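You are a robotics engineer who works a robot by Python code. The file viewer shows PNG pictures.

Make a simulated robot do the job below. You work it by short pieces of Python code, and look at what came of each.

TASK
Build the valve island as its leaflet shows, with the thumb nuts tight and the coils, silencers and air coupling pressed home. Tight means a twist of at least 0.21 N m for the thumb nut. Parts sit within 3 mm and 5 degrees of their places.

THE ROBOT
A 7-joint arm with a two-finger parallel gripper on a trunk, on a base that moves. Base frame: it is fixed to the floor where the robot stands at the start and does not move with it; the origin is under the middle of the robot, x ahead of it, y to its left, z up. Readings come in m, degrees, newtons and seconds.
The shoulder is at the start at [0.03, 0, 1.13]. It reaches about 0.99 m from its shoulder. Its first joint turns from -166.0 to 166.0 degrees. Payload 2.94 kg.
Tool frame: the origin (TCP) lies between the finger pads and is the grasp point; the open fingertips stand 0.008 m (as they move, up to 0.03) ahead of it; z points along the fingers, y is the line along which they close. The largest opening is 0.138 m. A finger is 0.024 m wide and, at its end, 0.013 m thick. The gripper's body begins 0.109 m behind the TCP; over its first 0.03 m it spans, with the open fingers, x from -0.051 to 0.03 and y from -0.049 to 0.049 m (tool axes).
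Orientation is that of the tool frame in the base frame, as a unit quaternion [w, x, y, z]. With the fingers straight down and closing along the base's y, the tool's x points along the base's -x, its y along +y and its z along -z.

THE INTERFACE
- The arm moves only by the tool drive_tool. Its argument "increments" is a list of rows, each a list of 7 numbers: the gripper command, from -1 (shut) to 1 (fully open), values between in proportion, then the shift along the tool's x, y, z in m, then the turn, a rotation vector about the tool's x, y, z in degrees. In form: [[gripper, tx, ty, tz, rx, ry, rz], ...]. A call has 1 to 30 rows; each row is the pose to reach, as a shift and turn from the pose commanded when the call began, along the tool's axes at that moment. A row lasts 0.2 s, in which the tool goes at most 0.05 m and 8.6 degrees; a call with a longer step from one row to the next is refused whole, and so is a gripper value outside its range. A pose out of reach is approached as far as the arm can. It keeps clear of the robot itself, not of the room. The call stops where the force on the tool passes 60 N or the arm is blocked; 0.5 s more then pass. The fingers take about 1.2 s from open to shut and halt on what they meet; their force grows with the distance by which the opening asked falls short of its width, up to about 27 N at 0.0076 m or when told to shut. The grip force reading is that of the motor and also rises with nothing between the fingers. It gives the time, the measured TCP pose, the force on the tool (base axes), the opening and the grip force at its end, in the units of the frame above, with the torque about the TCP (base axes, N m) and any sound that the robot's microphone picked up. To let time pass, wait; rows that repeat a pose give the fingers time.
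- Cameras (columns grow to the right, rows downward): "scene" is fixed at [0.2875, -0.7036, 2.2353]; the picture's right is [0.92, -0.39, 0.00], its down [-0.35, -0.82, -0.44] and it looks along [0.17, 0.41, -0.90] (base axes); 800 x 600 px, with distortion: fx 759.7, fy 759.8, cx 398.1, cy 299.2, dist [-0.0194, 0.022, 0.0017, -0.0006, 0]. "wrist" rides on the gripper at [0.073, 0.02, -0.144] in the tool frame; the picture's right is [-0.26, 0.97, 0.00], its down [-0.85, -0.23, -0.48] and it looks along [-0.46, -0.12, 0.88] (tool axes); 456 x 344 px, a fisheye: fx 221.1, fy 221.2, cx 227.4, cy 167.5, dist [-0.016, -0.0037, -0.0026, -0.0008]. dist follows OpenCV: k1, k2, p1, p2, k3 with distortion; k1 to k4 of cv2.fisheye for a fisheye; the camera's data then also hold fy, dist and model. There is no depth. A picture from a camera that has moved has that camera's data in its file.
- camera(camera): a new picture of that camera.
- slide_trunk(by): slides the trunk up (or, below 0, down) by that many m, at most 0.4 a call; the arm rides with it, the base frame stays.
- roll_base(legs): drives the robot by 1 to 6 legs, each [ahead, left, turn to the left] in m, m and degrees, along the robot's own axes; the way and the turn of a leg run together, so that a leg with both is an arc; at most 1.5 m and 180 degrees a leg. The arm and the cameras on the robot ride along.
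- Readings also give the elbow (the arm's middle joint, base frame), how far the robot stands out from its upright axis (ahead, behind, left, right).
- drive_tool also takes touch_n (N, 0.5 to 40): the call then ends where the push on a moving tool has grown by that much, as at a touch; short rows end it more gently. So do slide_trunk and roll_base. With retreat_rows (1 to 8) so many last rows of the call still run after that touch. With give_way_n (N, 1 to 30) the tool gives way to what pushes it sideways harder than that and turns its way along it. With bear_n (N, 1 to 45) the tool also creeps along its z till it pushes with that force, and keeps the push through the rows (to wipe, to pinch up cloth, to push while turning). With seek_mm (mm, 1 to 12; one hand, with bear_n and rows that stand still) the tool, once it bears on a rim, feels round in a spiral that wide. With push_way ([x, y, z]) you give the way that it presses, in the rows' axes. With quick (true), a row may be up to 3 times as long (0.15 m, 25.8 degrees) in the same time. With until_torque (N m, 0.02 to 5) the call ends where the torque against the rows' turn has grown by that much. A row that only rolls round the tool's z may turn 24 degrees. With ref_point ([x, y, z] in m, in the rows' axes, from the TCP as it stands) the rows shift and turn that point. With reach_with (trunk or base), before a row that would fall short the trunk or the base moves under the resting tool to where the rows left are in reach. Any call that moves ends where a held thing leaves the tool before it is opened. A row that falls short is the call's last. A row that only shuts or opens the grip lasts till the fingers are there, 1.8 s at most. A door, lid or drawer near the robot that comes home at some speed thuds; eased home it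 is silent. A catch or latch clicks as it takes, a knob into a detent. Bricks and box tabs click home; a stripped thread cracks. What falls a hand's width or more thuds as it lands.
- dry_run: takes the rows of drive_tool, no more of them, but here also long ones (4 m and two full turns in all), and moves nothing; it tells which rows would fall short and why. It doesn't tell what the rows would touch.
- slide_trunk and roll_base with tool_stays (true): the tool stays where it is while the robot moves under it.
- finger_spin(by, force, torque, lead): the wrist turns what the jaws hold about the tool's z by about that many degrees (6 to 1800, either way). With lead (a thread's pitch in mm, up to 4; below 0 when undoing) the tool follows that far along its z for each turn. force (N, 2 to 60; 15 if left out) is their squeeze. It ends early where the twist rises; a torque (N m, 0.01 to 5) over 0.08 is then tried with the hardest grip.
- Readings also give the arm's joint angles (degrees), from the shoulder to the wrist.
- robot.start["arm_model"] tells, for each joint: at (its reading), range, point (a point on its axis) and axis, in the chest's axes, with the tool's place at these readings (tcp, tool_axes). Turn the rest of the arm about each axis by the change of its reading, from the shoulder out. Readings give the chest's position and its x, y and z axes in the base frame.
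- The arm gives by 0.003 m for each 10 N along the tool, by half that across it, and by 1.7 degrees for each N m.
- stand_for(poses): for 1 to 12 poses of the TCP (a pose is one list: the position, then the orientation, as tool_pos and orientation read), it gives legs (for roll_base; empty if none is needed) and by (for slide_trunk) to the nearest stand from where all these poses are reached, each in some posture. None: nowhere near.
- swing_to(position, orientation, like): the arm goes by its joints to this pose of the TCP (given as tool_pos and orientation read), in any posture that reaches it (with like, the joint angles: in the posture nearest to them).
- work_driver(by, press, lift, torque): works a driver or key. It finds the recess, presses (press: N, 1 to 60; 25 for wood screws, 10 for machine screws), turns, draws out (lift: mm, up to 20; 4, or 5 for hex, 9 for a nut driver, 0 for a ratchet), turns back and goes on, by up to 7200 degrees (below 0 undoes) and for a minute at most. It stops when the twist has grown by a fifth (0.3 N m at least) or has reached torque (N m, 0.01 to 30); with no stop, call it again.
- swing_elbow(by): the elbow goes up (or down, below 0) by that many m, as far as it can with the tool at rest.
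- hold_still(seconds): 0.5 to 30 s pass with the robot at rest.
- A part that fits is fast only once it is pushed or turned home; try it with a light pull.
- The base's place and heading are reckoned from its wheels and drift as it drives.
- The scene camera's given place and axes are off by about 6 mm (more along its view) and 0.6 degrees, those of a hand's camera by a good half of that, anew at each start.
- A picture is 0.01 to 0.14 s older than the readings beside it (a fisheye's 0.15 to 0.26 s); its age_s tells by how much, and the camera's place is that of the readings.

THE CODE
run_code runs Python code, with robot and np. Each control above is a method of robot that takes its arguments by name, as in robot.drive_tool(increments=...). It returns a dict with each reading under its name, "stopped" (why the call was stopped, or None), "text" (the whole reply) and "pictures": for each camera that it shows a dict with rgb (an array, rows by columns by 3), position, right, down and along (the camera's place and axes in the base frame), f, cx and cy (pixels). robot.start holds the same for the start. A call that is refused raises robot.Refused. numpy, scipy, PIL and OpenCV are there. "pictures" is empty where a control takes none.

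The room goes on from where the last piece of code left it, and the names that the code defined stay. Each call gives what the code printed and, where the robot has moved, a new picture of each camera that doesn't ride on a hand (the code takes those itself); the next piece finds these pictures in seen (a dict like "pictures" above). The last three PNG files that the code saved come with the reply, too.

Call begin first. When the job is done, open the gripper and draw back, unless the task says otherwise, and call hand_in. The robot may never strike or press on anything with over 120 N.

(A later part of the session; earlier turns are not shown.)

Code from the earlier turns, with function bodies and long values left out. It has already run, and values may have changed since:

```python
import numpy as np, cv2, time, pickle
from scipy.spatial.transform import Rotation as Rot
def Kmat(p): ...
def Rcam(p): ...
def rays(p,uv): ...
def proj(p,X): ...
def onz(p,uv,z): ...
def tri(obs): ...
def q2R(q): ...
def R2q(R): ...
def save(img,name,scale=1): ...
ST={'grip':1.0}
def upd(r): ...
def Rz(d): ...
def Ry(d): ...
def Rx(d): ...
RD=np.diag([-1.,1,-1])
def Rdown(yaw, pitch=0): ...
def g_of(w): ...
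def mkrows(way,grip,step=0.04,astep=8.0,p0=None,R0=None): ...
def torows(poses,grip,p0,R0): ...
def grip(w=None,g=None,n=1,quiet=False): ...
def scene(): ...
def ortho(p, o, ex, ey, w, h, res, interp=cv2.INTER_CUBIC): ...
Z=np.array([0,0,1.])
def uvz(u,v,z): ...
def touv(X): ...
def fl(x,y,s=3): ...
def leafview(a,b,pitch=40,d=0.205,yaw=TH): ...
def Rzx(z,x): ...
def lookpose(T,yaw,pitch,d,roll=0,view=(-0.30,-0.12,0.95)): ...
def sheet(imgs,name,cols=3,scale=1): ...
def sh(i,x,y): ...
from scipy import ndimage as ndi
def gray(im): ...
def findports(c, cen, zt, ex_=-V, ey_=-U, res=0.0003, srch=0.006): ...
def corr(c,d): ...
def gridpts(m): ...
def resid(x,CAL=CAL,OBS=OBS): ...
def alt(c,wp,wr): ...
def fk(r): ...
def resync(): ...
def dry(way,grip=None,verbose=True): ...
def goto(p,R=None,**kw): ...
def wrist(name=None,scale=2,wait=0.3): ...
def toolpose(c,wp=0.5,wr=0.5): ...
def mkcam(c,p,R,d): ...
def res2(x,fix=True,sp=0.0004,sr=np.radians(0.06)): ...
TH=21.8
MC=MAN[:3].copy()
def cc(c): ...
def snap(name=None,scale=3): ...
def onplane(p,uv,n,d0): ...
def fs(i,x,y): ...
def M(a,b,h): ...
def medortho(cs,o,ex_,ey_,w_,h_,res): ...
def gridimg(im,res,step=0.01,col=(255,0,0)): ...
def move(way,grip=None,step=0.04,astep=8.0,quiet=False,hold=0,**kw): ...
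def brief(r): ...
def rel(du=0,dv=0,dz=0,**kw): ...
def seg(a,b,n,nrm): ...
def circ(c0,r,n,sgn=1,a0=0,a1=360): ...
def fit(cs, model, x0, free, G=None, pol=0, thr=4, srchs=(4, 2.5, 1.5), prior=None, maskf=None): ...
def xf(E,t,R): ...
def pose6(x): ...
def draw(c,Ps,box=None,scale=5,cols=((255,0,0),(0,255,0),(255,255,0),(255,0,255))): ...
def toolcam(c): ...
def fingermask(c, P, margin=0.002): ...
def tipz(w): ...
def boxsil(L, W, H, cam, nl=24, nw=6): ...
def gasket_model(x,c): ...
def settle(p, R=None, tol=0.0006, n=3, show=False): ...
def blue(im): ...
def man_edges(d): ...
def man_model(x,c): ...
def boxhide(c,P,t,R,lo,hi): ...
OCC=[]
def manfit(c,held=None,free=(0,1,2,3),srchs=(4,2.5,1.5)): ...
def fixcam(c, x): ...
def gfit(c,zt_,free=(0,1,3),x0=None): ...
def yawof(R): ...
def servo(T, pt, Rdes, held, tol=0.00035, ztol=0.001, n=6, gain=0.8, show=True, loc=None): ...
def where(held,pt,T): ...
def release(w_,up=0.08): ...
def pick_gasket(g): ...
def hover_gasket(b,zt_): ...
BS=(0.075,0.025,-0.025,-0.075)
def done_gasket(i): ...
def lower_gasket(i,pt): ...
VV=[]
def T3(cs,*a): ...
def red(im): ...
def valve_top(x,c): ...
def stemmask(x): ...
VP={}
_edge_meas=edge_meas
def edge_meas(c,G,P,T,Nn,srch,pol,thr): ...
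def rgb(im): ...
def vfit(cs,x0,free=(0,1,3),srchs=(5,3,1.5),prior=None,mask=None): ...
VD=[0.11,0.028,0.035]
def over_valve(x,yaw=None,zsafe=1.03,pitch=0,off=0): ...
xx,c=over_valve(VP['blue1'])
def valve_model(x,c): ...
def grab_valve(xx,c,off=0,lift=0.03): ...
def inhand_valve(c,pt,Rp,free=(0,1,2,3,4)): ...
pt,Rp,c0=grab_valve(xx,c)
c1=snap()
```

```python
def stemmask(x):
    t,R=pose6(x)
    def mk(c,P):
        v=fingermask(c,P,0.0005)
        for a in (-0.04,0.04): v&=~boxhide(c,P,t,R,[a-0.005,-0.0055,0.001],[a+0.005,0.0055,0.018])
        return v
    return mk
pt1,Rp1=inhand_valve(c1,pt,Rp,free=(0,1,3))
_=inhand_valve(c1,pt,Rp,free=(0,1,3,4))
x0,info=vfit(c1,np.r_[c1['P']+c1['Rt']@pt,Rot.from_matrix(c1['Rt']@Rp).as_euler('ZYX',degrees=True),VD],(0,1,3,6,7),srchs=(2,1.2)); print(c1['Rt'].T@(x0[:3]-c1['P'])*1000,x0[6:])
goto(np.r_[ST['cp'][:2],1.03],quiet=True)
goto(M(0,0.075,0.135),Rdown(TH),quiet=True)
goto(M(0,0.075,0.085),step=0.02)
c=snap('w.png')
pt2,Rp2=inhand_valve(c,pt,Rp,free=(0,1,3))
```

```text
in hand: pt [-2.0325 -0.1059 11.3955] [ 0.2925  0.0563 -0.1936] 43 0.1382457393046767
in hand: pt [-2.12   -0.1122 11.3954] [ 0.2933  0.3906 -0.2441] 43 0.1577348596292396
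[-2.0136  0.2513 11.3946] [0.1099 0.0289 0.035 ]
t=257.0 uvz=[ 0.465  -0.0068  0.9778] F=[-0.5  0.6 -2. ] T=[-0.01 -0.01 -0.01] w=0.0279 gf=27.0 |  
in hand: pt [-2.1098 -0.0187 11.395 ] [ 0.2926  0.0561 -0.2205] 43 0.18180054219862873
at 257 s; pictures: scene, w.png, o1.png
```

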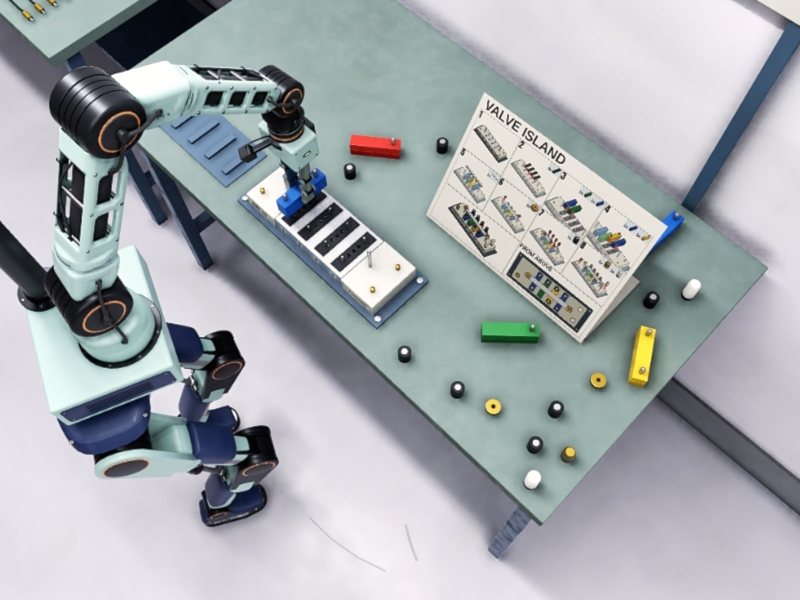

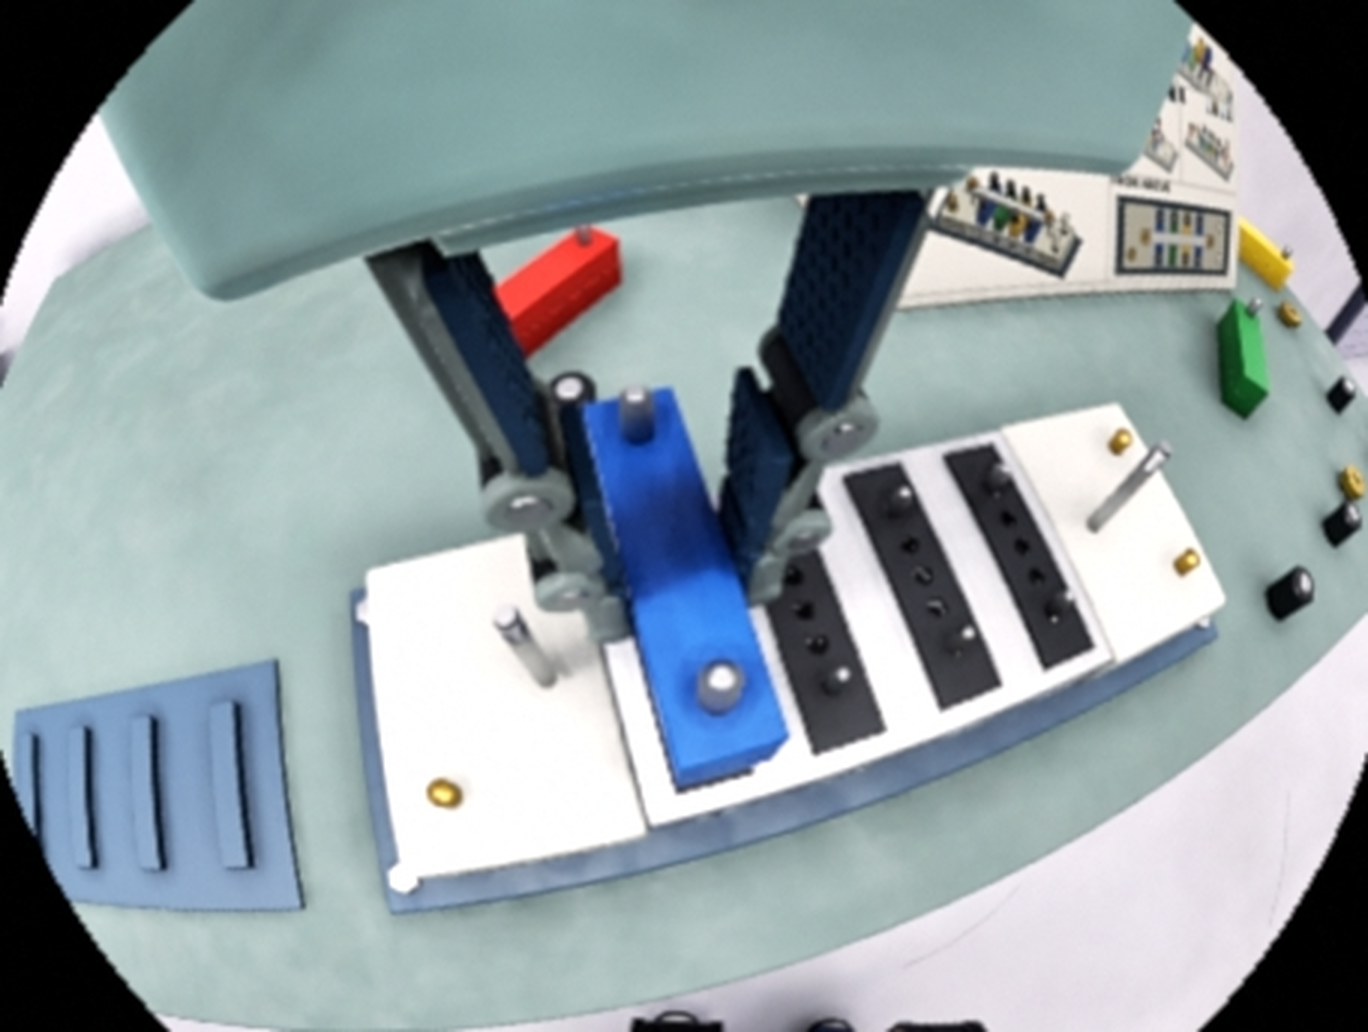

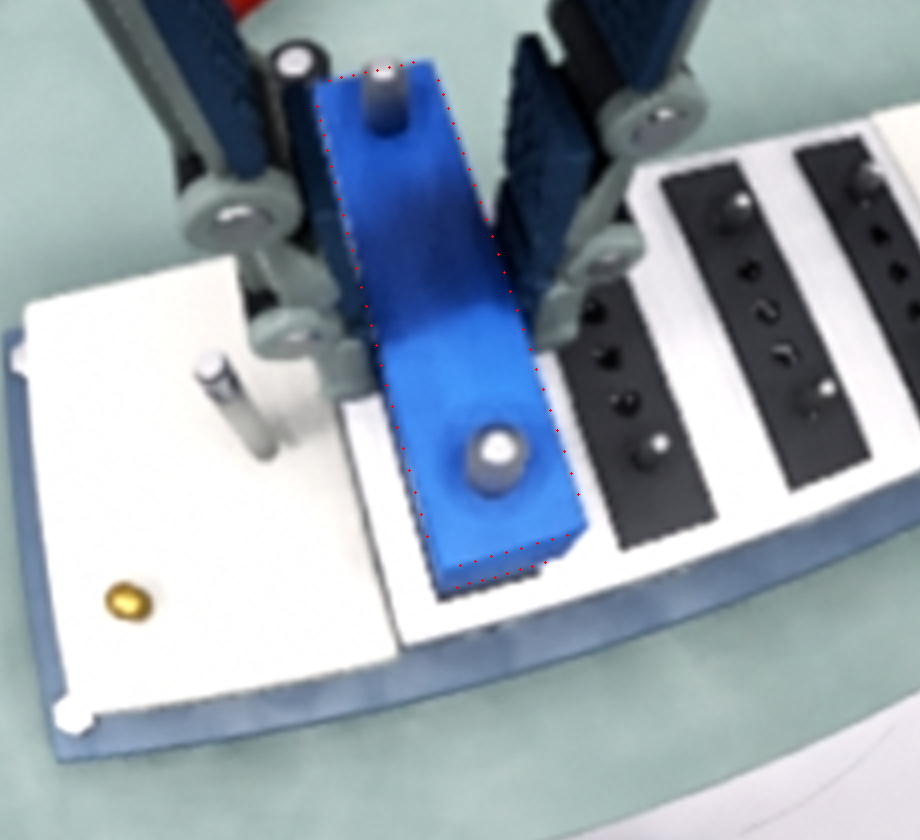

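```python
HV=([-0.06,-0.018,-0.008],[0.06,0.018,0.049])
ptb=np.array([-0.00205,-0.00005,0.0464])
cf=servo(M(0,0.075,0.024),ptb,Rdown(TH),HV,tol=0.0005,ztol=0.002)
def lower_valve(i,ptb,held=HV):
    b=BS[i]; h=24
    for k in range(3):
        r=rel(dz=-(h+1)/1000,step=0.001,touch_n=6)
        cf,d=where(held,ptb,M(0,b,0)); h=d[2]
        if h<4.5: break
        rel(-d[0]/1000,-d[1]/1000,0,quiet=True)
    save(cf['rgb'][::-1,::-1],'w.png',3)
    return h
h=lower_valve(0,ptb)
```

```text
e [ -3.18   1.32 -13.36] rot [ 0.44  0.06 -0.37] fit [ 0.1 -0.1 -0.7] 102 0.15
 e [-0.15  0.17 -3.8 ] rot [ 0.   -0.18  0.14] fit [ 0.   0.6 -0.5] 96 0.15
 e [-0.3   0.16  0.18] rot [ 0.02 -0.18  0.15] fit [-0.6  0.4 -0.5] 96 0.17
t=265.8 uvz=[ 0.4632 -0.0062  0.9452] F=[-0.5 -0.9 -1.4] T=[-0.11  0.04  0.05] w=0.0279 gf=27.0 | stopped in row 25: TOUCH 
 part-target mm [0.6  0.55 3.88] yaw -0.06 F [-1.2 -2.1 -1.4] 96
at 266 s; pictures: scene, w.png
```

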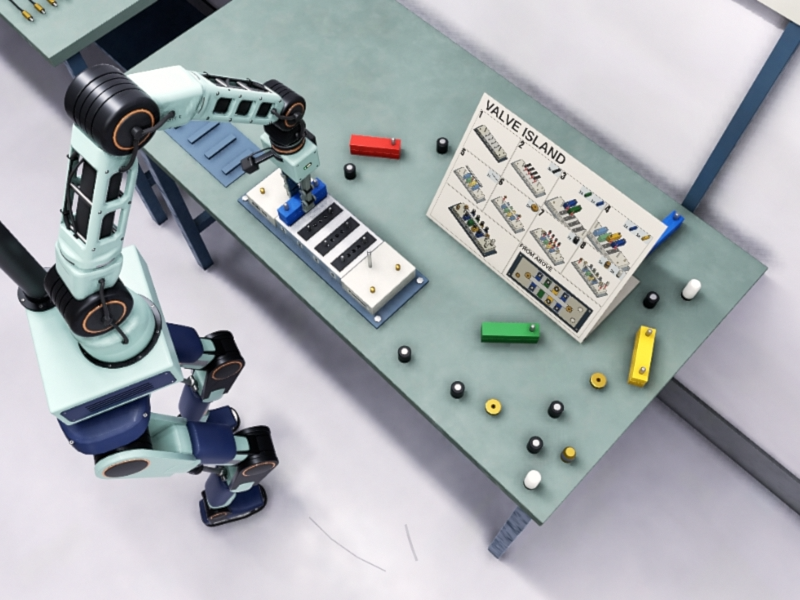

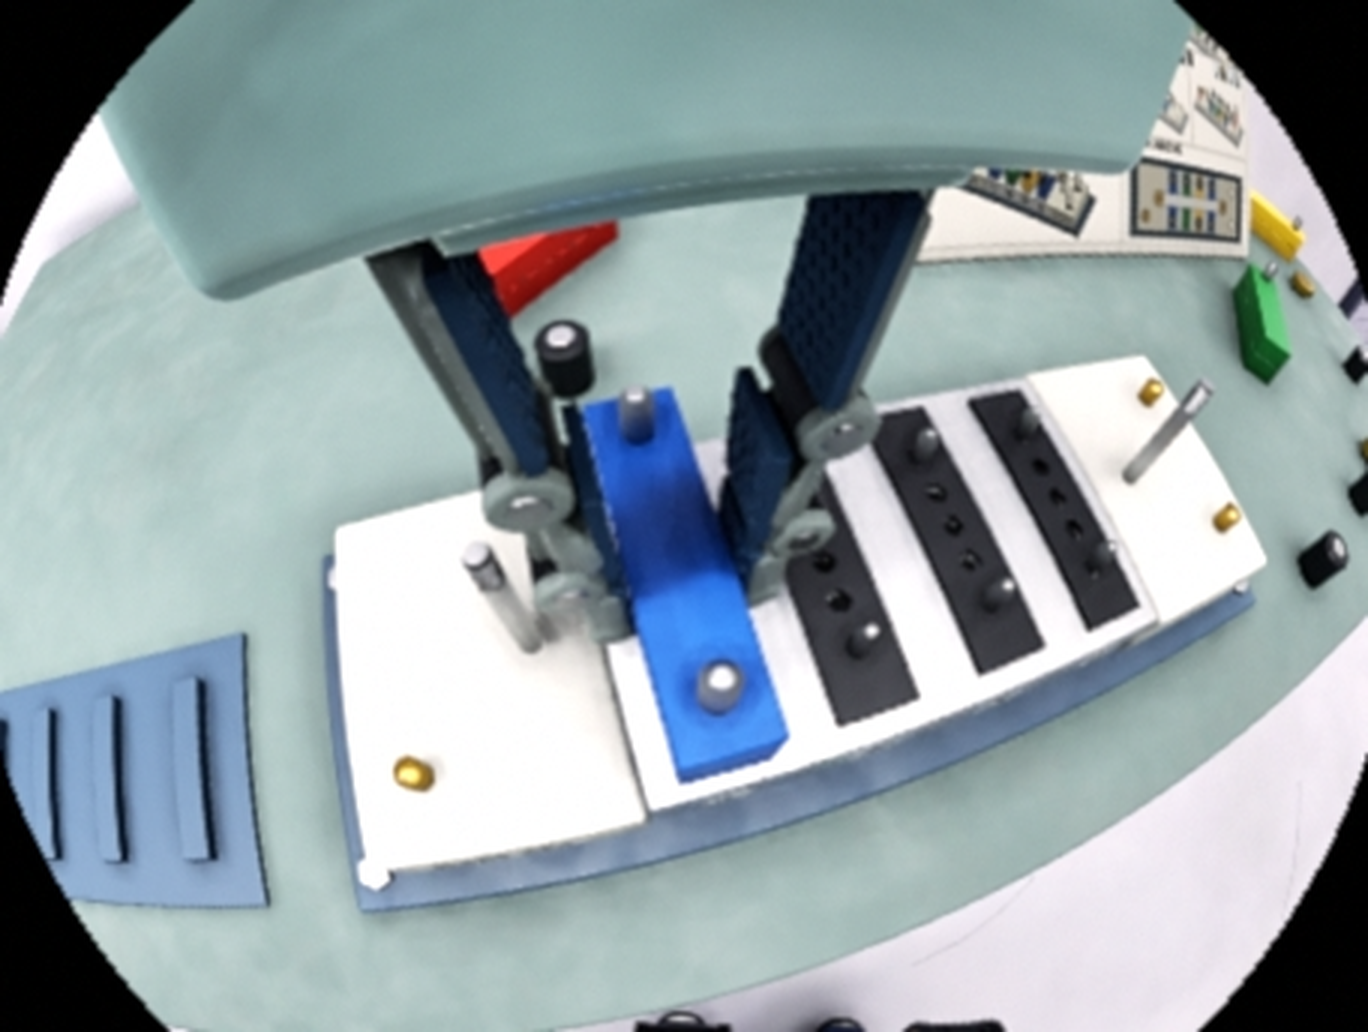

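```python
r=rel(dz=-0.008,step=0.001,touch_n=10); cf,d=where(HV,ptb,M(0,0.075,0))
release(0.034,0.10)
def add_valve_occ(b): OCC.append(([-0.057,b-0.016,0],[0.057,b+0.016,0.040])); OCC.append(([0.033,b-0.007,0],[0.047,b+0.007,0.057])); OCC.append(([-0.047,b-0.007,0],[-0.033,b+0.007,0.057]))
add_valve_occ(0.075)
xx,c=over_valve(VP['green'],pitch=8,zsafe=1.02)
```

```text
t=268.0 uvz=[ 0.4638 -0.0054  0.9456] F=[-1.7 -1.4 -0.9] T=[-0.07 -0.04  0.02] w=0.0279 gf=27.2 | stopped in row 5: TOUCH 
 part-target mm [1.21 0.15 4.36] yaw 0.08 F [-1.6 -1.8 -0.1] 96
valve [ 0.5626 -0.4915  0.8855] -46.94493028017071 in tool [ 4.8368  1.7667 62.9289] 67 0.14353120172928727
at 276 s; pictures: scene, o0.png
```

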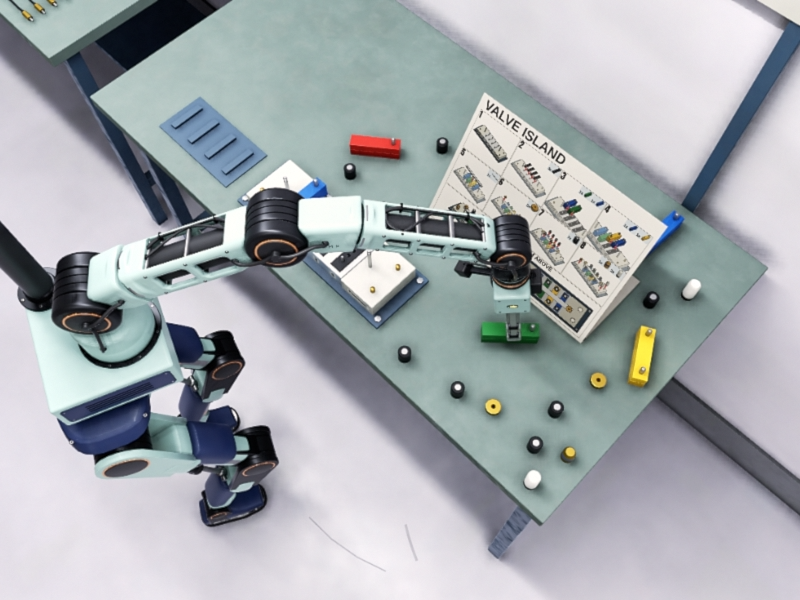

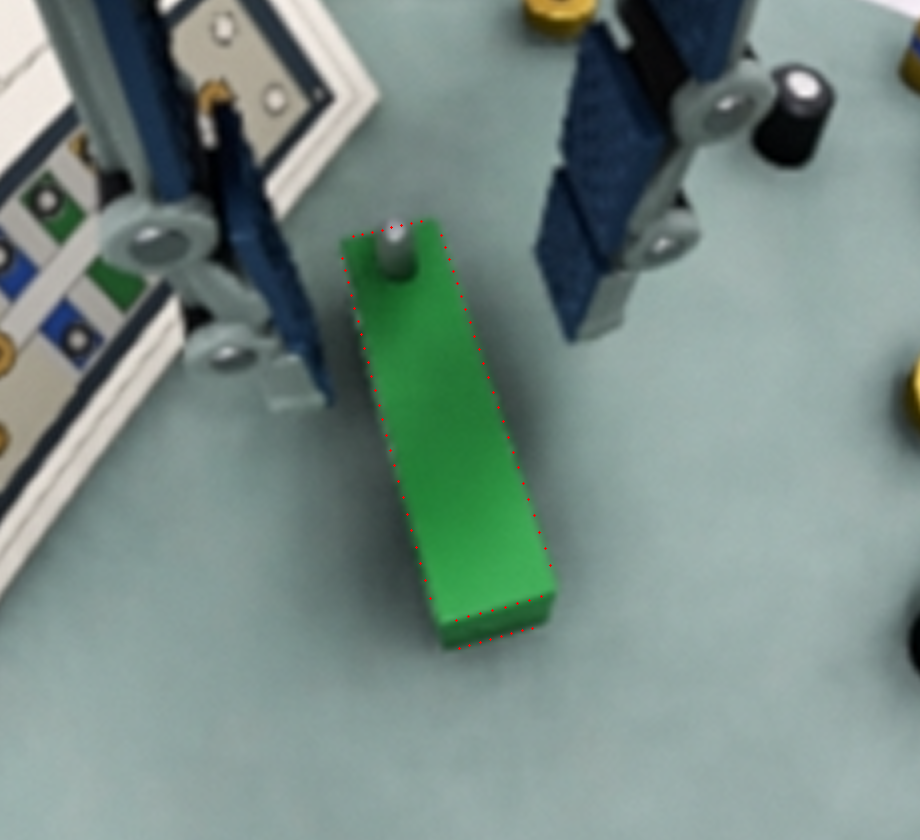

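```python
pt,Rp,c0=grab_valve(xx,c)
def carry_valve(i,pt,Rp,zsafe=1.03):
    c1=snap(); pt1,Rp1=inhand_valve(c1,pt,Rp,free=(0,1,3))
    Rdes=Rz(TH)@Rp1.T
    # keep roll level: valve's sides are parallel to the pads
    e=Rot.from_matrix(RD@Rp1).as_rotvec(); Rdes=Rz(TH)@(RD@Rot.from_rotvec([0,e[1],e[2]]).as_matrix()).T
    p=ST['cp'].copy(); d=p[:2]/np.linalg.norm(p[:2])
    goto(np.r_[p[:2]-0.01*d,0.97],quiet=True); goto(np.r_[p[:2]-0.04*d,zsafe],quiet=True)
    ptb=pt1+Rp1@[0,0,-0.035]
    goto(M(0,BS[i],0.09)-Rdes@ptb,Rdes,quiet=True)
    goto(M(0,BS[i],0.040)-Rdes@ptb,step=0.02)
    c=snap('w.png'); pt2,Rp2=inhand_valve(c,pt1,Rp1,free=(0,1,3))
    ptb=(pt1+pt2)/2+Rp2@[0,0,-0.035]
    return ptb,Rdes
ptb,Rdes=carry_valve(1,pt,Rp)
print(ptb)
```

```text
t=278.5 uvz=[ 0.5627 -0.4864  0.8928] F=[ 0.6  0.1 -0.4] T=[-0.01  0.    0.02] w=0.0497 gf=0.1 |  
t=279.2 uvz=[ 0.5624 -0.4873  0.8917] F=[-0.4 -1.1 -0.5] T=[-0.02  0.03  0.01] w=0.028 gf=26.9 | mean force: [0.11, 0.01, 0.33] 
on table: pt [-0.858   0.0964  6.5819] [0.346  8.2563 0.1487] 41 0.08890456740397773
t=281.3 uvz=[ 0.5615 -0.4854  0.9231] F=[-0.1  0.3 -3.1] T=[-0.02 -0.   -0.01] w=0.028 gf=26.5 |  
in hand: pt [-0.8838  0.0768  6.5857] [0.3461 8.2563 0.1499] 45 0.09524503652118854
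t=287.1 uvz=[ 0.4637 -0.0542  0.9779] F=[-1.2  0.3 -2.1] T=[-0.02 -0.03  0.01] w=0.028 gf=27.2 |  
in hand: pt [-0.8049  0.1772  6.574 ] [ 0.3262  8.2564 -0.1296] 45 0.1684309449995204
[0.0042 0.0003 0.0412]
at 288 s; pictures: scene, w.png, o1.png
```

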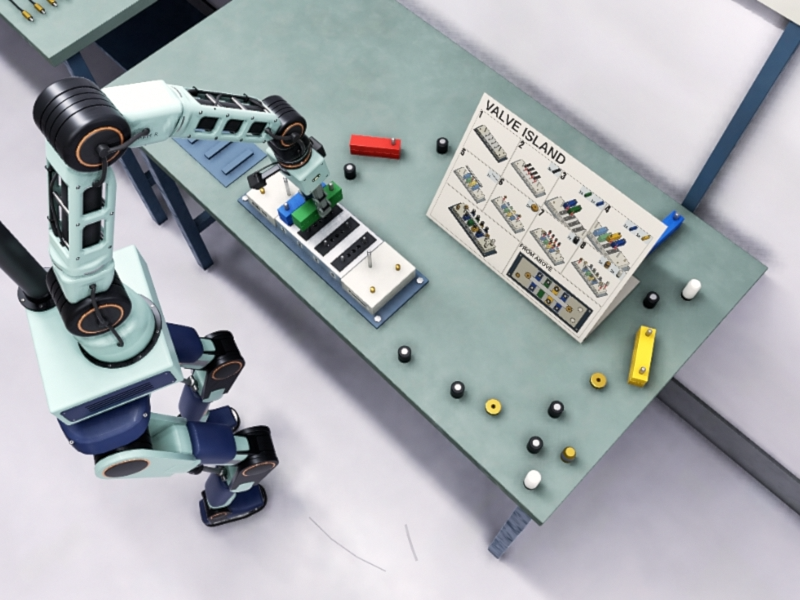

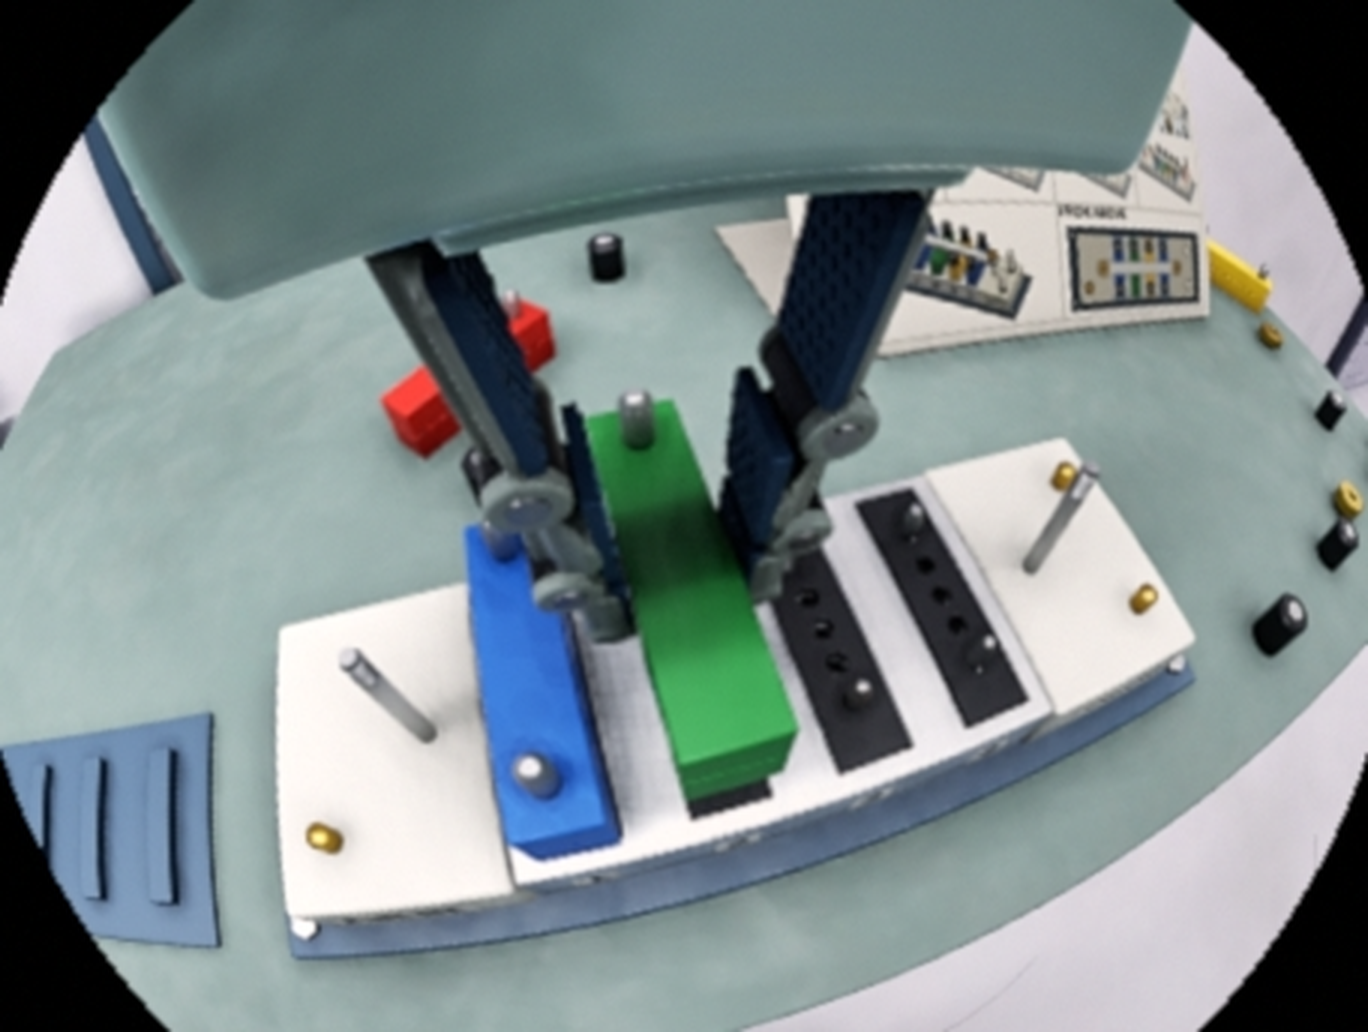

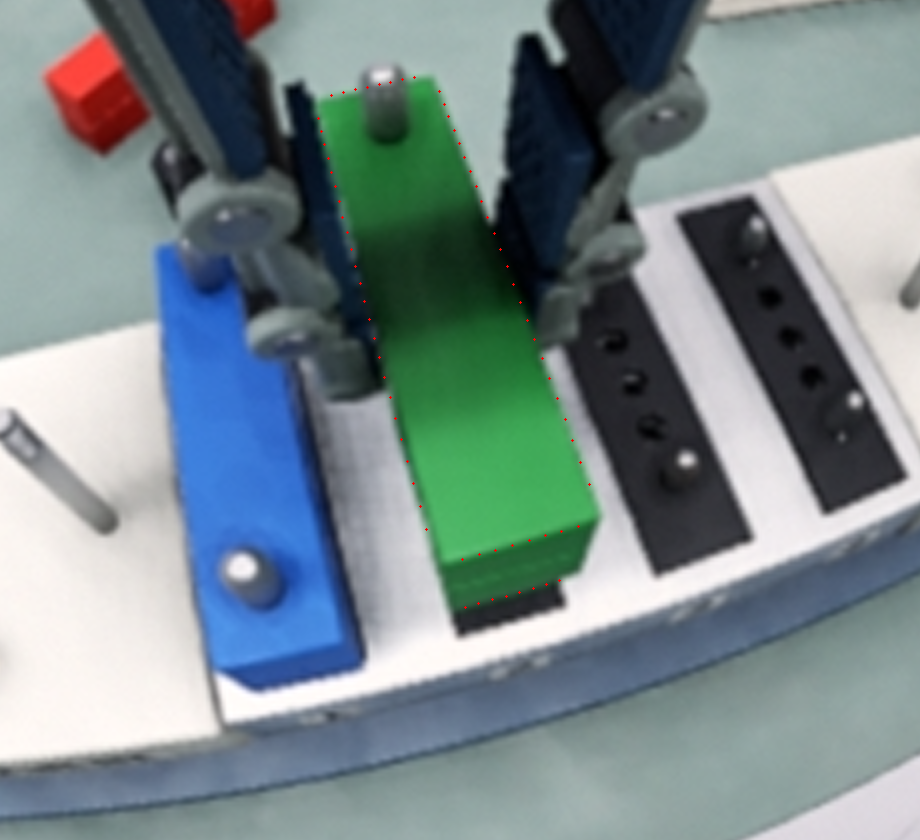

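```python
HV2=([-0.065,-0.018,-0.015],[0.065,0.018,0.052])
cf=servo(M(0,BS[1],0.025),ptb,Rdes,HV2,tol=0.0005,ztol=0.002)
h=lower_valve(1,ptb,HV2)
```

```text
e [ -1.7   -1.71 -16.68] rot [ 0.2  -0.04 -0.07] fit [-0.6  0.4 -0.2] 103 0.14
 e [ 0.05  1.29 -3.78] rot [ 0.19 -0.08 -0.07] fit [-0.5  0.6  0.1] 101 0.12
 e [-0.51  0.99 -0.08] rot [ 0.25 -0.03 -0.05] fit [ 0.1  0.6 -0.2] 101 0.17
 e [ 0.01  0.48 -0.19] rot [ 0.26 -0.03 -0.06] fit [-1.   0.5 -0.1] 101 0.1
t=296.6 uvz=[ 0.4617 -0.0553  0.9413] F=[-0.   0.5 -0.7] T=[-0.03 -0.04  0.02] w=0.028 gf=26.7 | stopped in row 24: TOUCH 
 part-target mm [0.63 0.27 5.52] yaw -0.08 F [-0.2  0.5 -1. ] 93
t=298.8 uvz=[ 0.4618 -0.0564  0.941 ] F=[ 0.6  0.3 -1.9] T=[ 0.02 -0.03  0.02] w=0.028 gf=27.1 | stopped in row 5: TOUCH 
 part-target mm [0.24 0.48 5.6 ] yaw -0.15 F [-0.2 -0.3 -1.6] 92
t=300.8 uvz=[ 0.4625 -0.0569  0.9407] F=[ 1.  -0.4 -1.9] T=[-0.   -0.01  0.03] w=0.028 gf=26.4 | stopped in row 4: TOUCH 
 part-target mm [-0.19  0.09  5.77] yaw -0.12 F [ 0.2  0.1 -2.4] 93
at 302 s; pictures: scene, w.png
```

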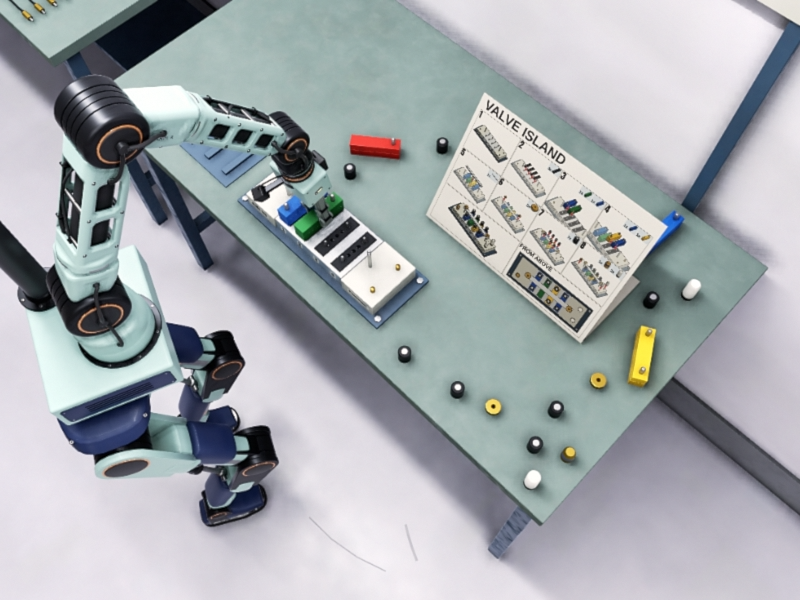

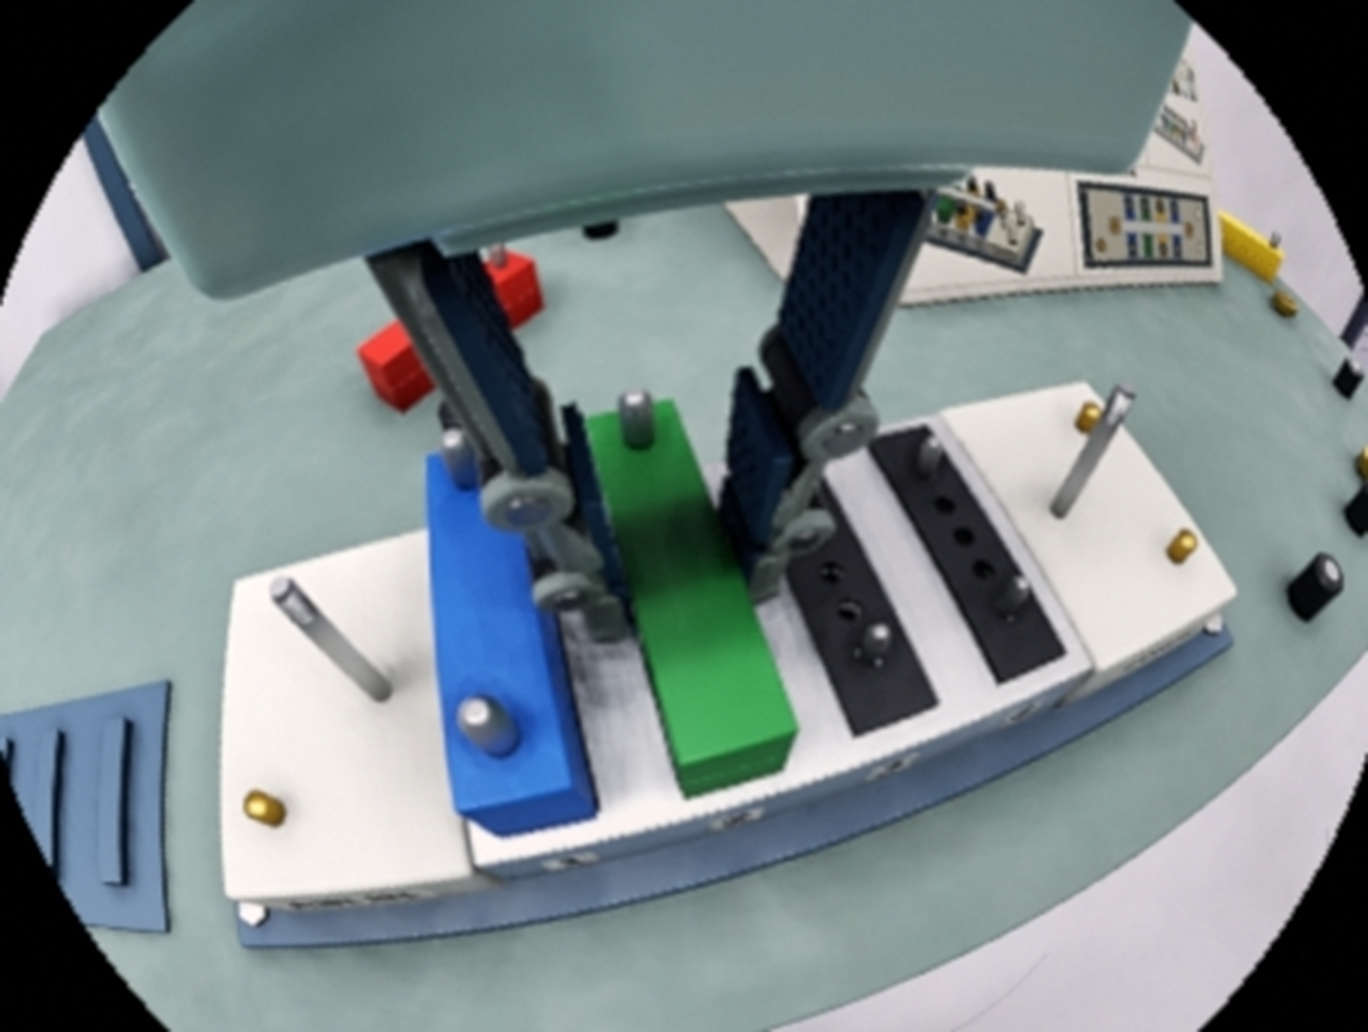

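```python
release(0.033,0.10); add_valve_occ(BS[1])
grip(g=1,quiet=True)
CK=[]
for yaw,pitch,d,T in [(TH,45,0.30,M(0,0.03,0.02)),(TH+60,30,0.29,M(0,0.03,0.02))]:
    tp,R=lookpose(T,yaw,pitch,d); print(touv(tp))
    low=min((tp+R@np.array([x,y,0.01]))[2] for x in(-.012,.012) for y in (-.085,.085))
    if low<0.975: tp[2]+=0.975-low
    if dry([(tp,R)]):
        goto(tp,R,quiet=True); c=snap(f'w{len(CK)}.png'); x,info=manfit(c); print(touv(x[:3]-MC)*1000,x[3],info['n'],info['mad']); CK.append(fixcam(c,x))
for b in BS[:2]:
    x,info=vfit(CK,np.r_[M(0,b,0.038),TH,0,0,VD],(0,1,2,3,4),srchs=(2.5,1.5)); print(touv(x[:3]-M(0,b,0))*1000,x[3:6],info['n'],info['mad'])
```

```text
[ 0.3535 -0.0354  1.0023]
would fall short: row 2 (row 2: joint 4 at its end (1 is at the shoulder); short by 0.048 m and 15.0 degrees; the last pose is in reach with the trunk moved by -0.2 m; with reach_with the robot looks for a place from which the rows are in reach)
[ 0.413  -0.1108  1.0213]
every row is in reach
[-0.4546  0.4566 -0.2024] 21.904939080146306 97 0.12600073154144525
[ 2.7629  2.975  36.6624] [21.1275 -0.6234  0.    ] 64 0.1158457529329097
[ 0.3035 -1.0307 40.0719] [21.4247 -0.4064  0.    ] 76 0.13064840019446394
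at 308 s; pictures: scene, w0.png
```

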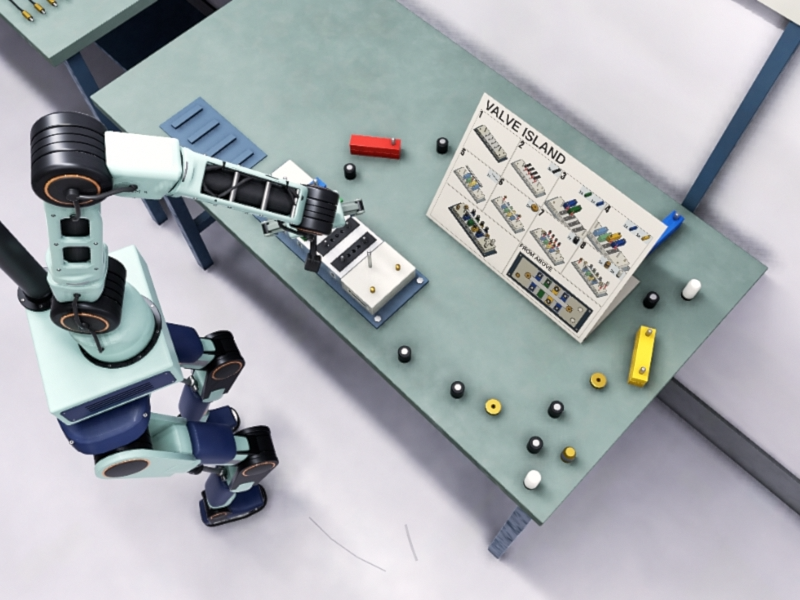

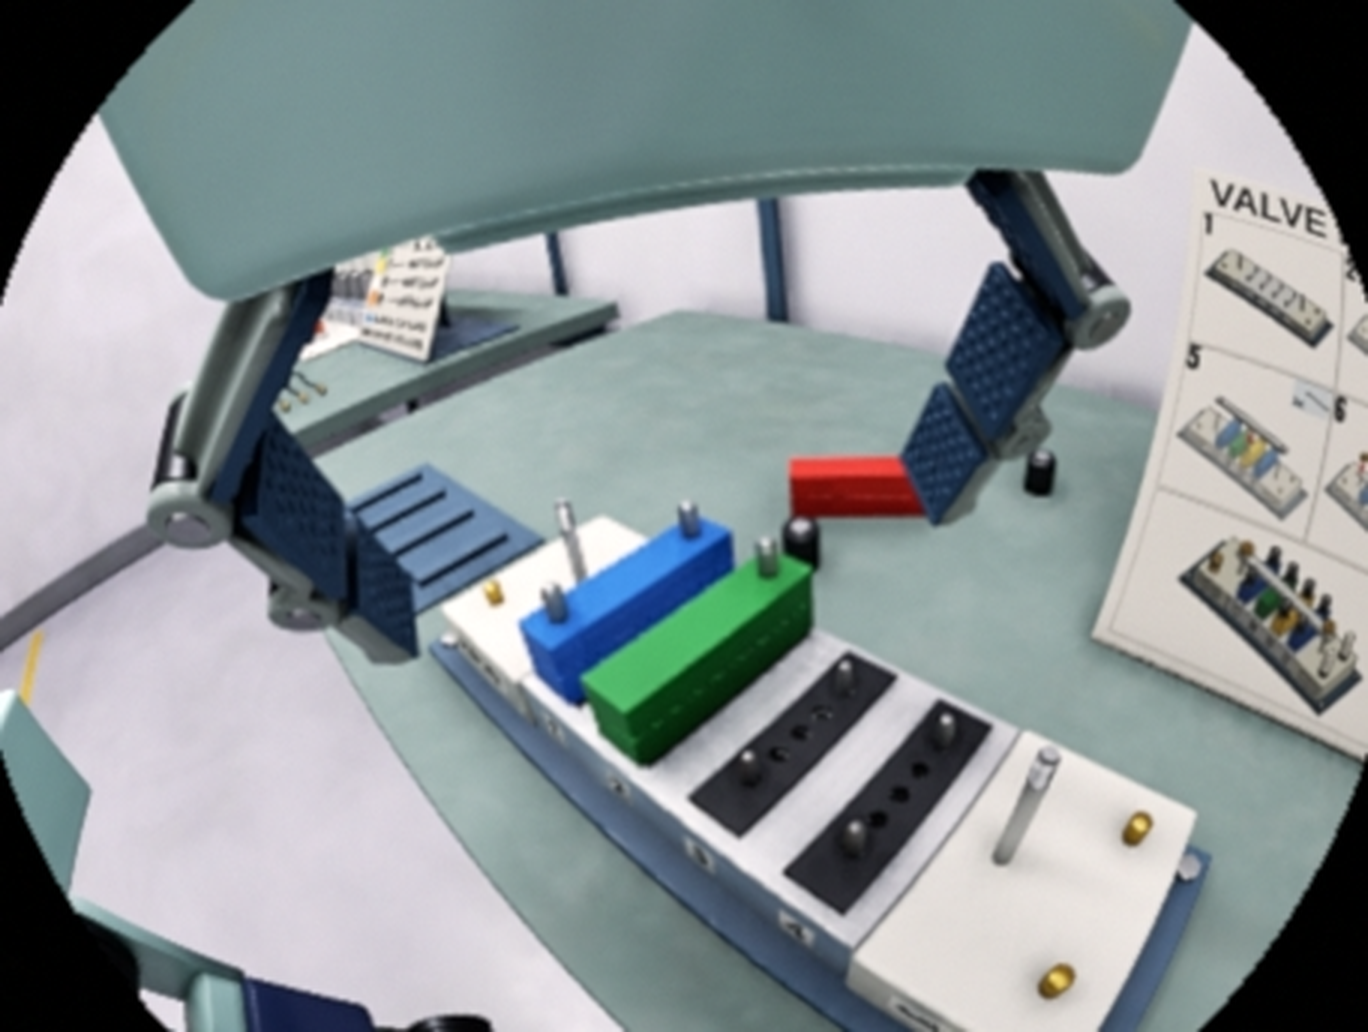

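```python
def manview(yaw,pitch,d,T,name=None,zmin=0.985):
    tp,R=lookpose(T,yaw,pitch,d)
    low=min((tp+R@np.array([x,y,0.01]))[2] for x in(-.012,.012) for y in (-.085,.085))
    if low<zmin: tp[2]+=zmin-low
    if dry([(tp,R)],verbose=False):
        goto(tp,R,quiet=True); c=snap(name); x,info=manfit(c); print('manfit',(touv(x[:3]-MC)*1000).round(1),round(x[3],2),info['n'],round(info['mad'],2)); return fixcam(c,x)
    print('not in reach',yaw,pitch)
CK.append(manview(TH,10,0.27,M(0,0.03,0.02))); CK.append(manview(TH-60,30,0.29,M(0,0.03,0.02),'w0.png')); CK=[c for c in CK if c is not None]
xs=[]
for b in BS[:2]:
    x,info=vfit(CK,np.r_[M(0,b,0.039),TH,0,0,VD],(0,1,2,3,4),srchs=(2.5,1.5)); print(touv(x[:3]-M(0,b,0))*1000,x[3:6],info['n'],info['mad']); xs.append(x)
save(draw(CK[0],[valve_model(x,CK[0]) for x in xs],scale=7),'o0.png')
```

```text
manfit [-0.  -0.3 -0.4] 21.81 98 0.07
manfit [-0.8  1.3 -0.2] 21.79 99 0.11
[ 1.2616 -0.4728 39.8134] [22.0197  0.1237  0.    ] 203 0.24154416245160543
[ 0.3424 -0.5839 39.726 ] [21.8297 -0.1913  0.    ] 204 0.24954361658136637
at 313 s; pictures: scene, w0.png, o0.png
```

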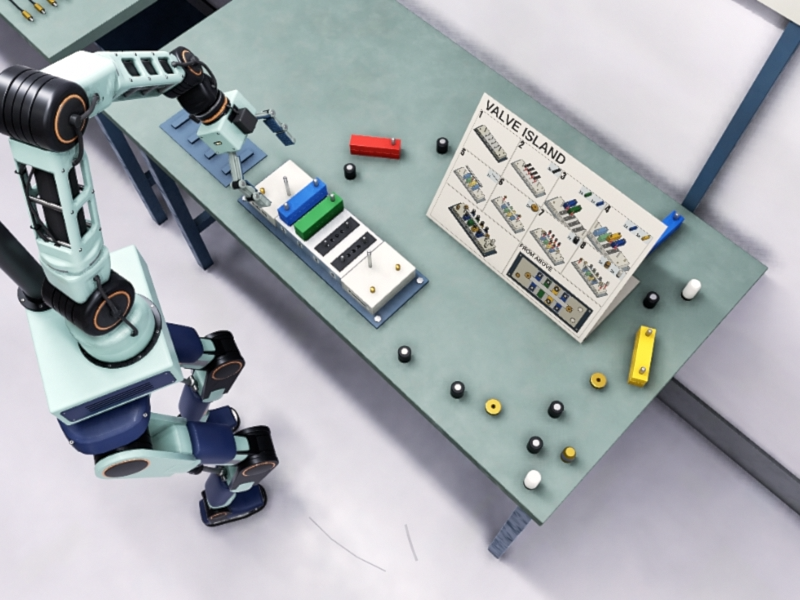

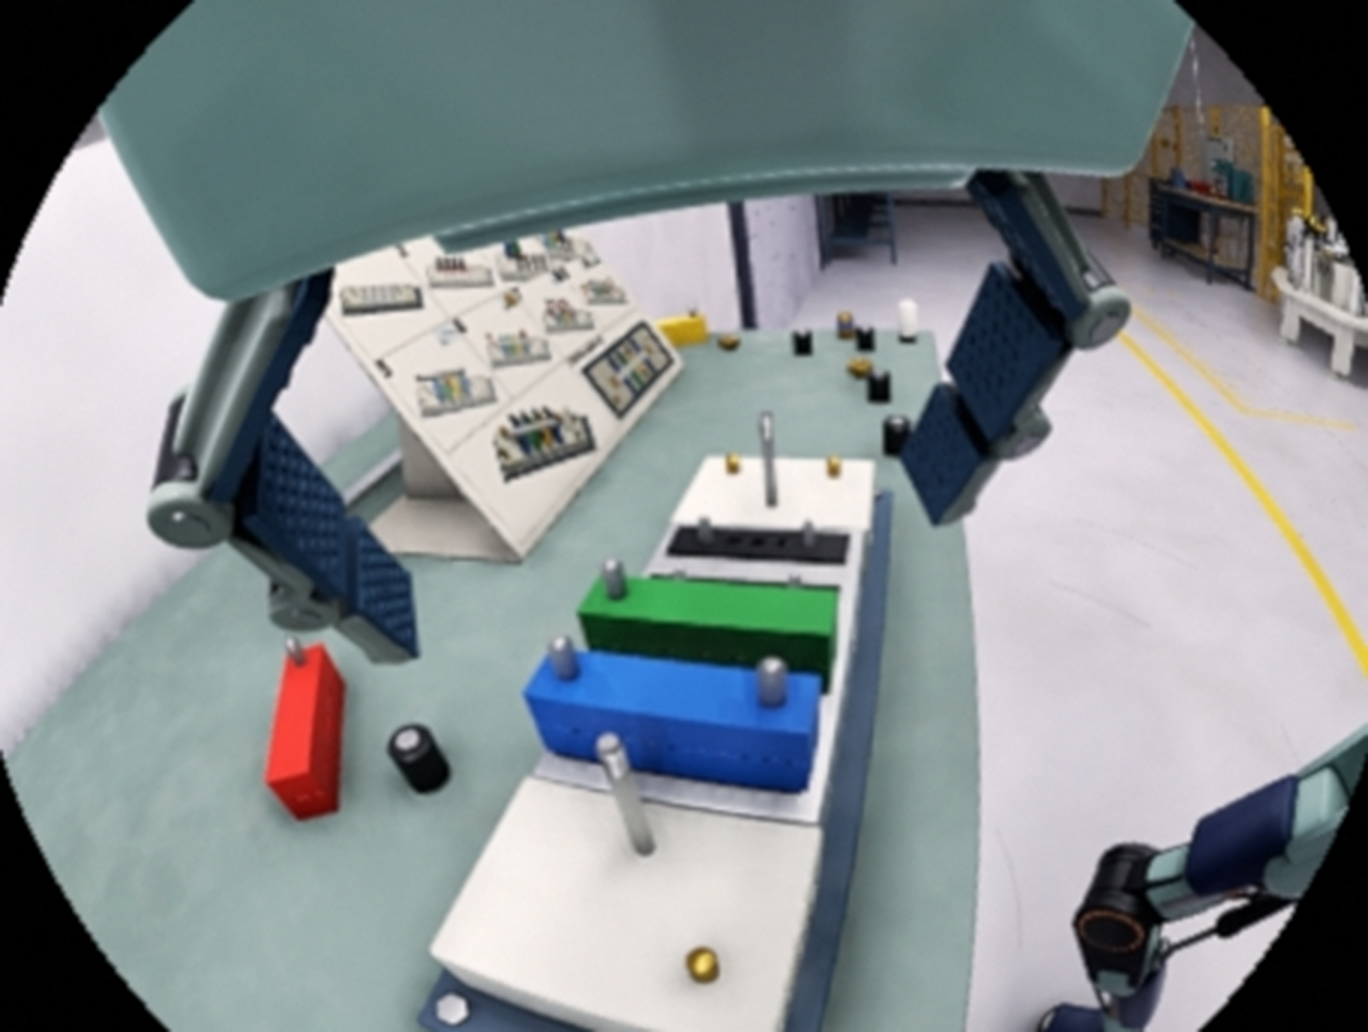

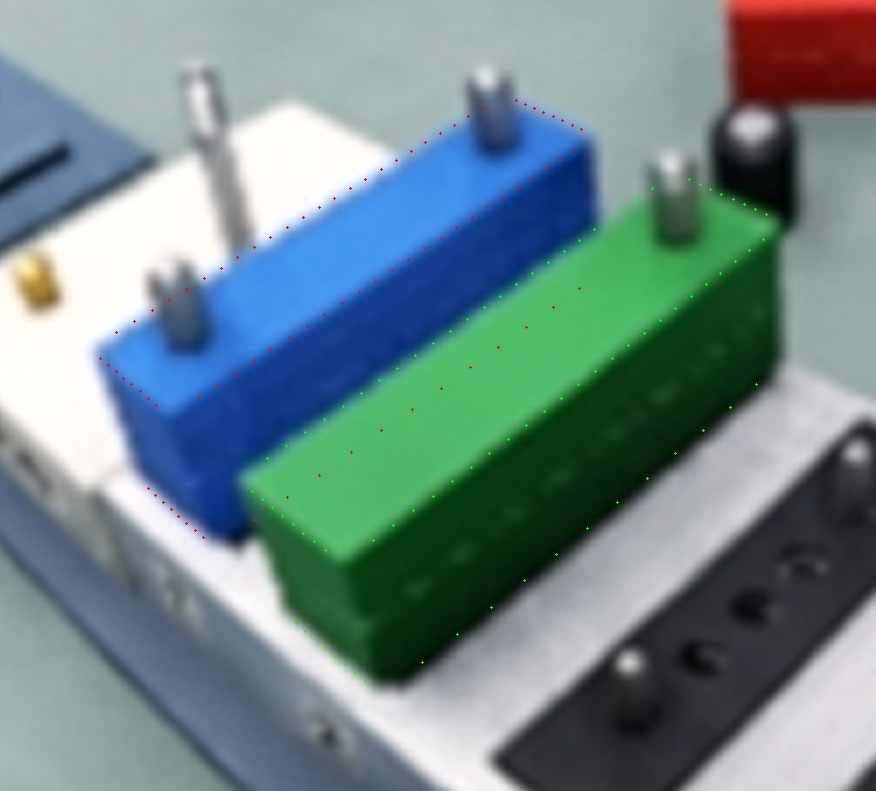

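```python
way=[(np.r_[ST['cp'][:2],1.12],None),(np.array([0.36,0.0,1.15]),Rdown(0))]
assert dry(way); move(way)
r=upd(robot.swing_elbow(by=0.3)); print(r['elbow'],r['joint angles'],r['stands out'])
def roll(legs,**kw):
    r=upd(robot.roll_base(legs=legs,**kw)); resync(); brief(r)
    b=r['robot x, y, heading']; print('base uv',touv([b[0],b[1],0])[:2],'heading-TH',b[2]-TH,'out',r['stands out']); return r
r=roll([[-0.04,0,0],[0,0,21.6]])
r=roll([[0,-1.22,0]])
c=snap('w.png')
```

```text
every row is in reach
t=316.4 uvz=[ 0.3355 -0.1331  1.1497] F=[0.7 0.1 0.2] T=[ 0.01  0.01 -0.02] w=0.138 gf=0.1 |  
[0.0197, -0.0335, 1.4887] [-37.9, -9.5, -33.3, 114.7, -5.6, 73.2, 6.3] [0.411, 0.283, 0.283, 0.283]
t=318.9 uvz=[0.3245 0.0115 1.1507] F=[ 0.4 -0.4  1. ] T=[-0.   -0.01 -0.02] w=0.138 gf=0.0 |  
base uv [-0.0324  0.018 ] heading-TH -0.6000000000000014 out [0.412, 0.283, 0.283, 0.283]
t=329.6 uvz=[ 0.3062 -1.1748  1.1494] F=[ 0.   1.4 -0.8] T=[-0.04  0.04  0.03] w=0.138 gf=0.1 |  
base uv [-0.0541 -1.1708] heading-TH -1.1000000000000014 out [0.412, 0.283, 0.283, 0.283]
at 330 s; pictures: scene, w.png
```

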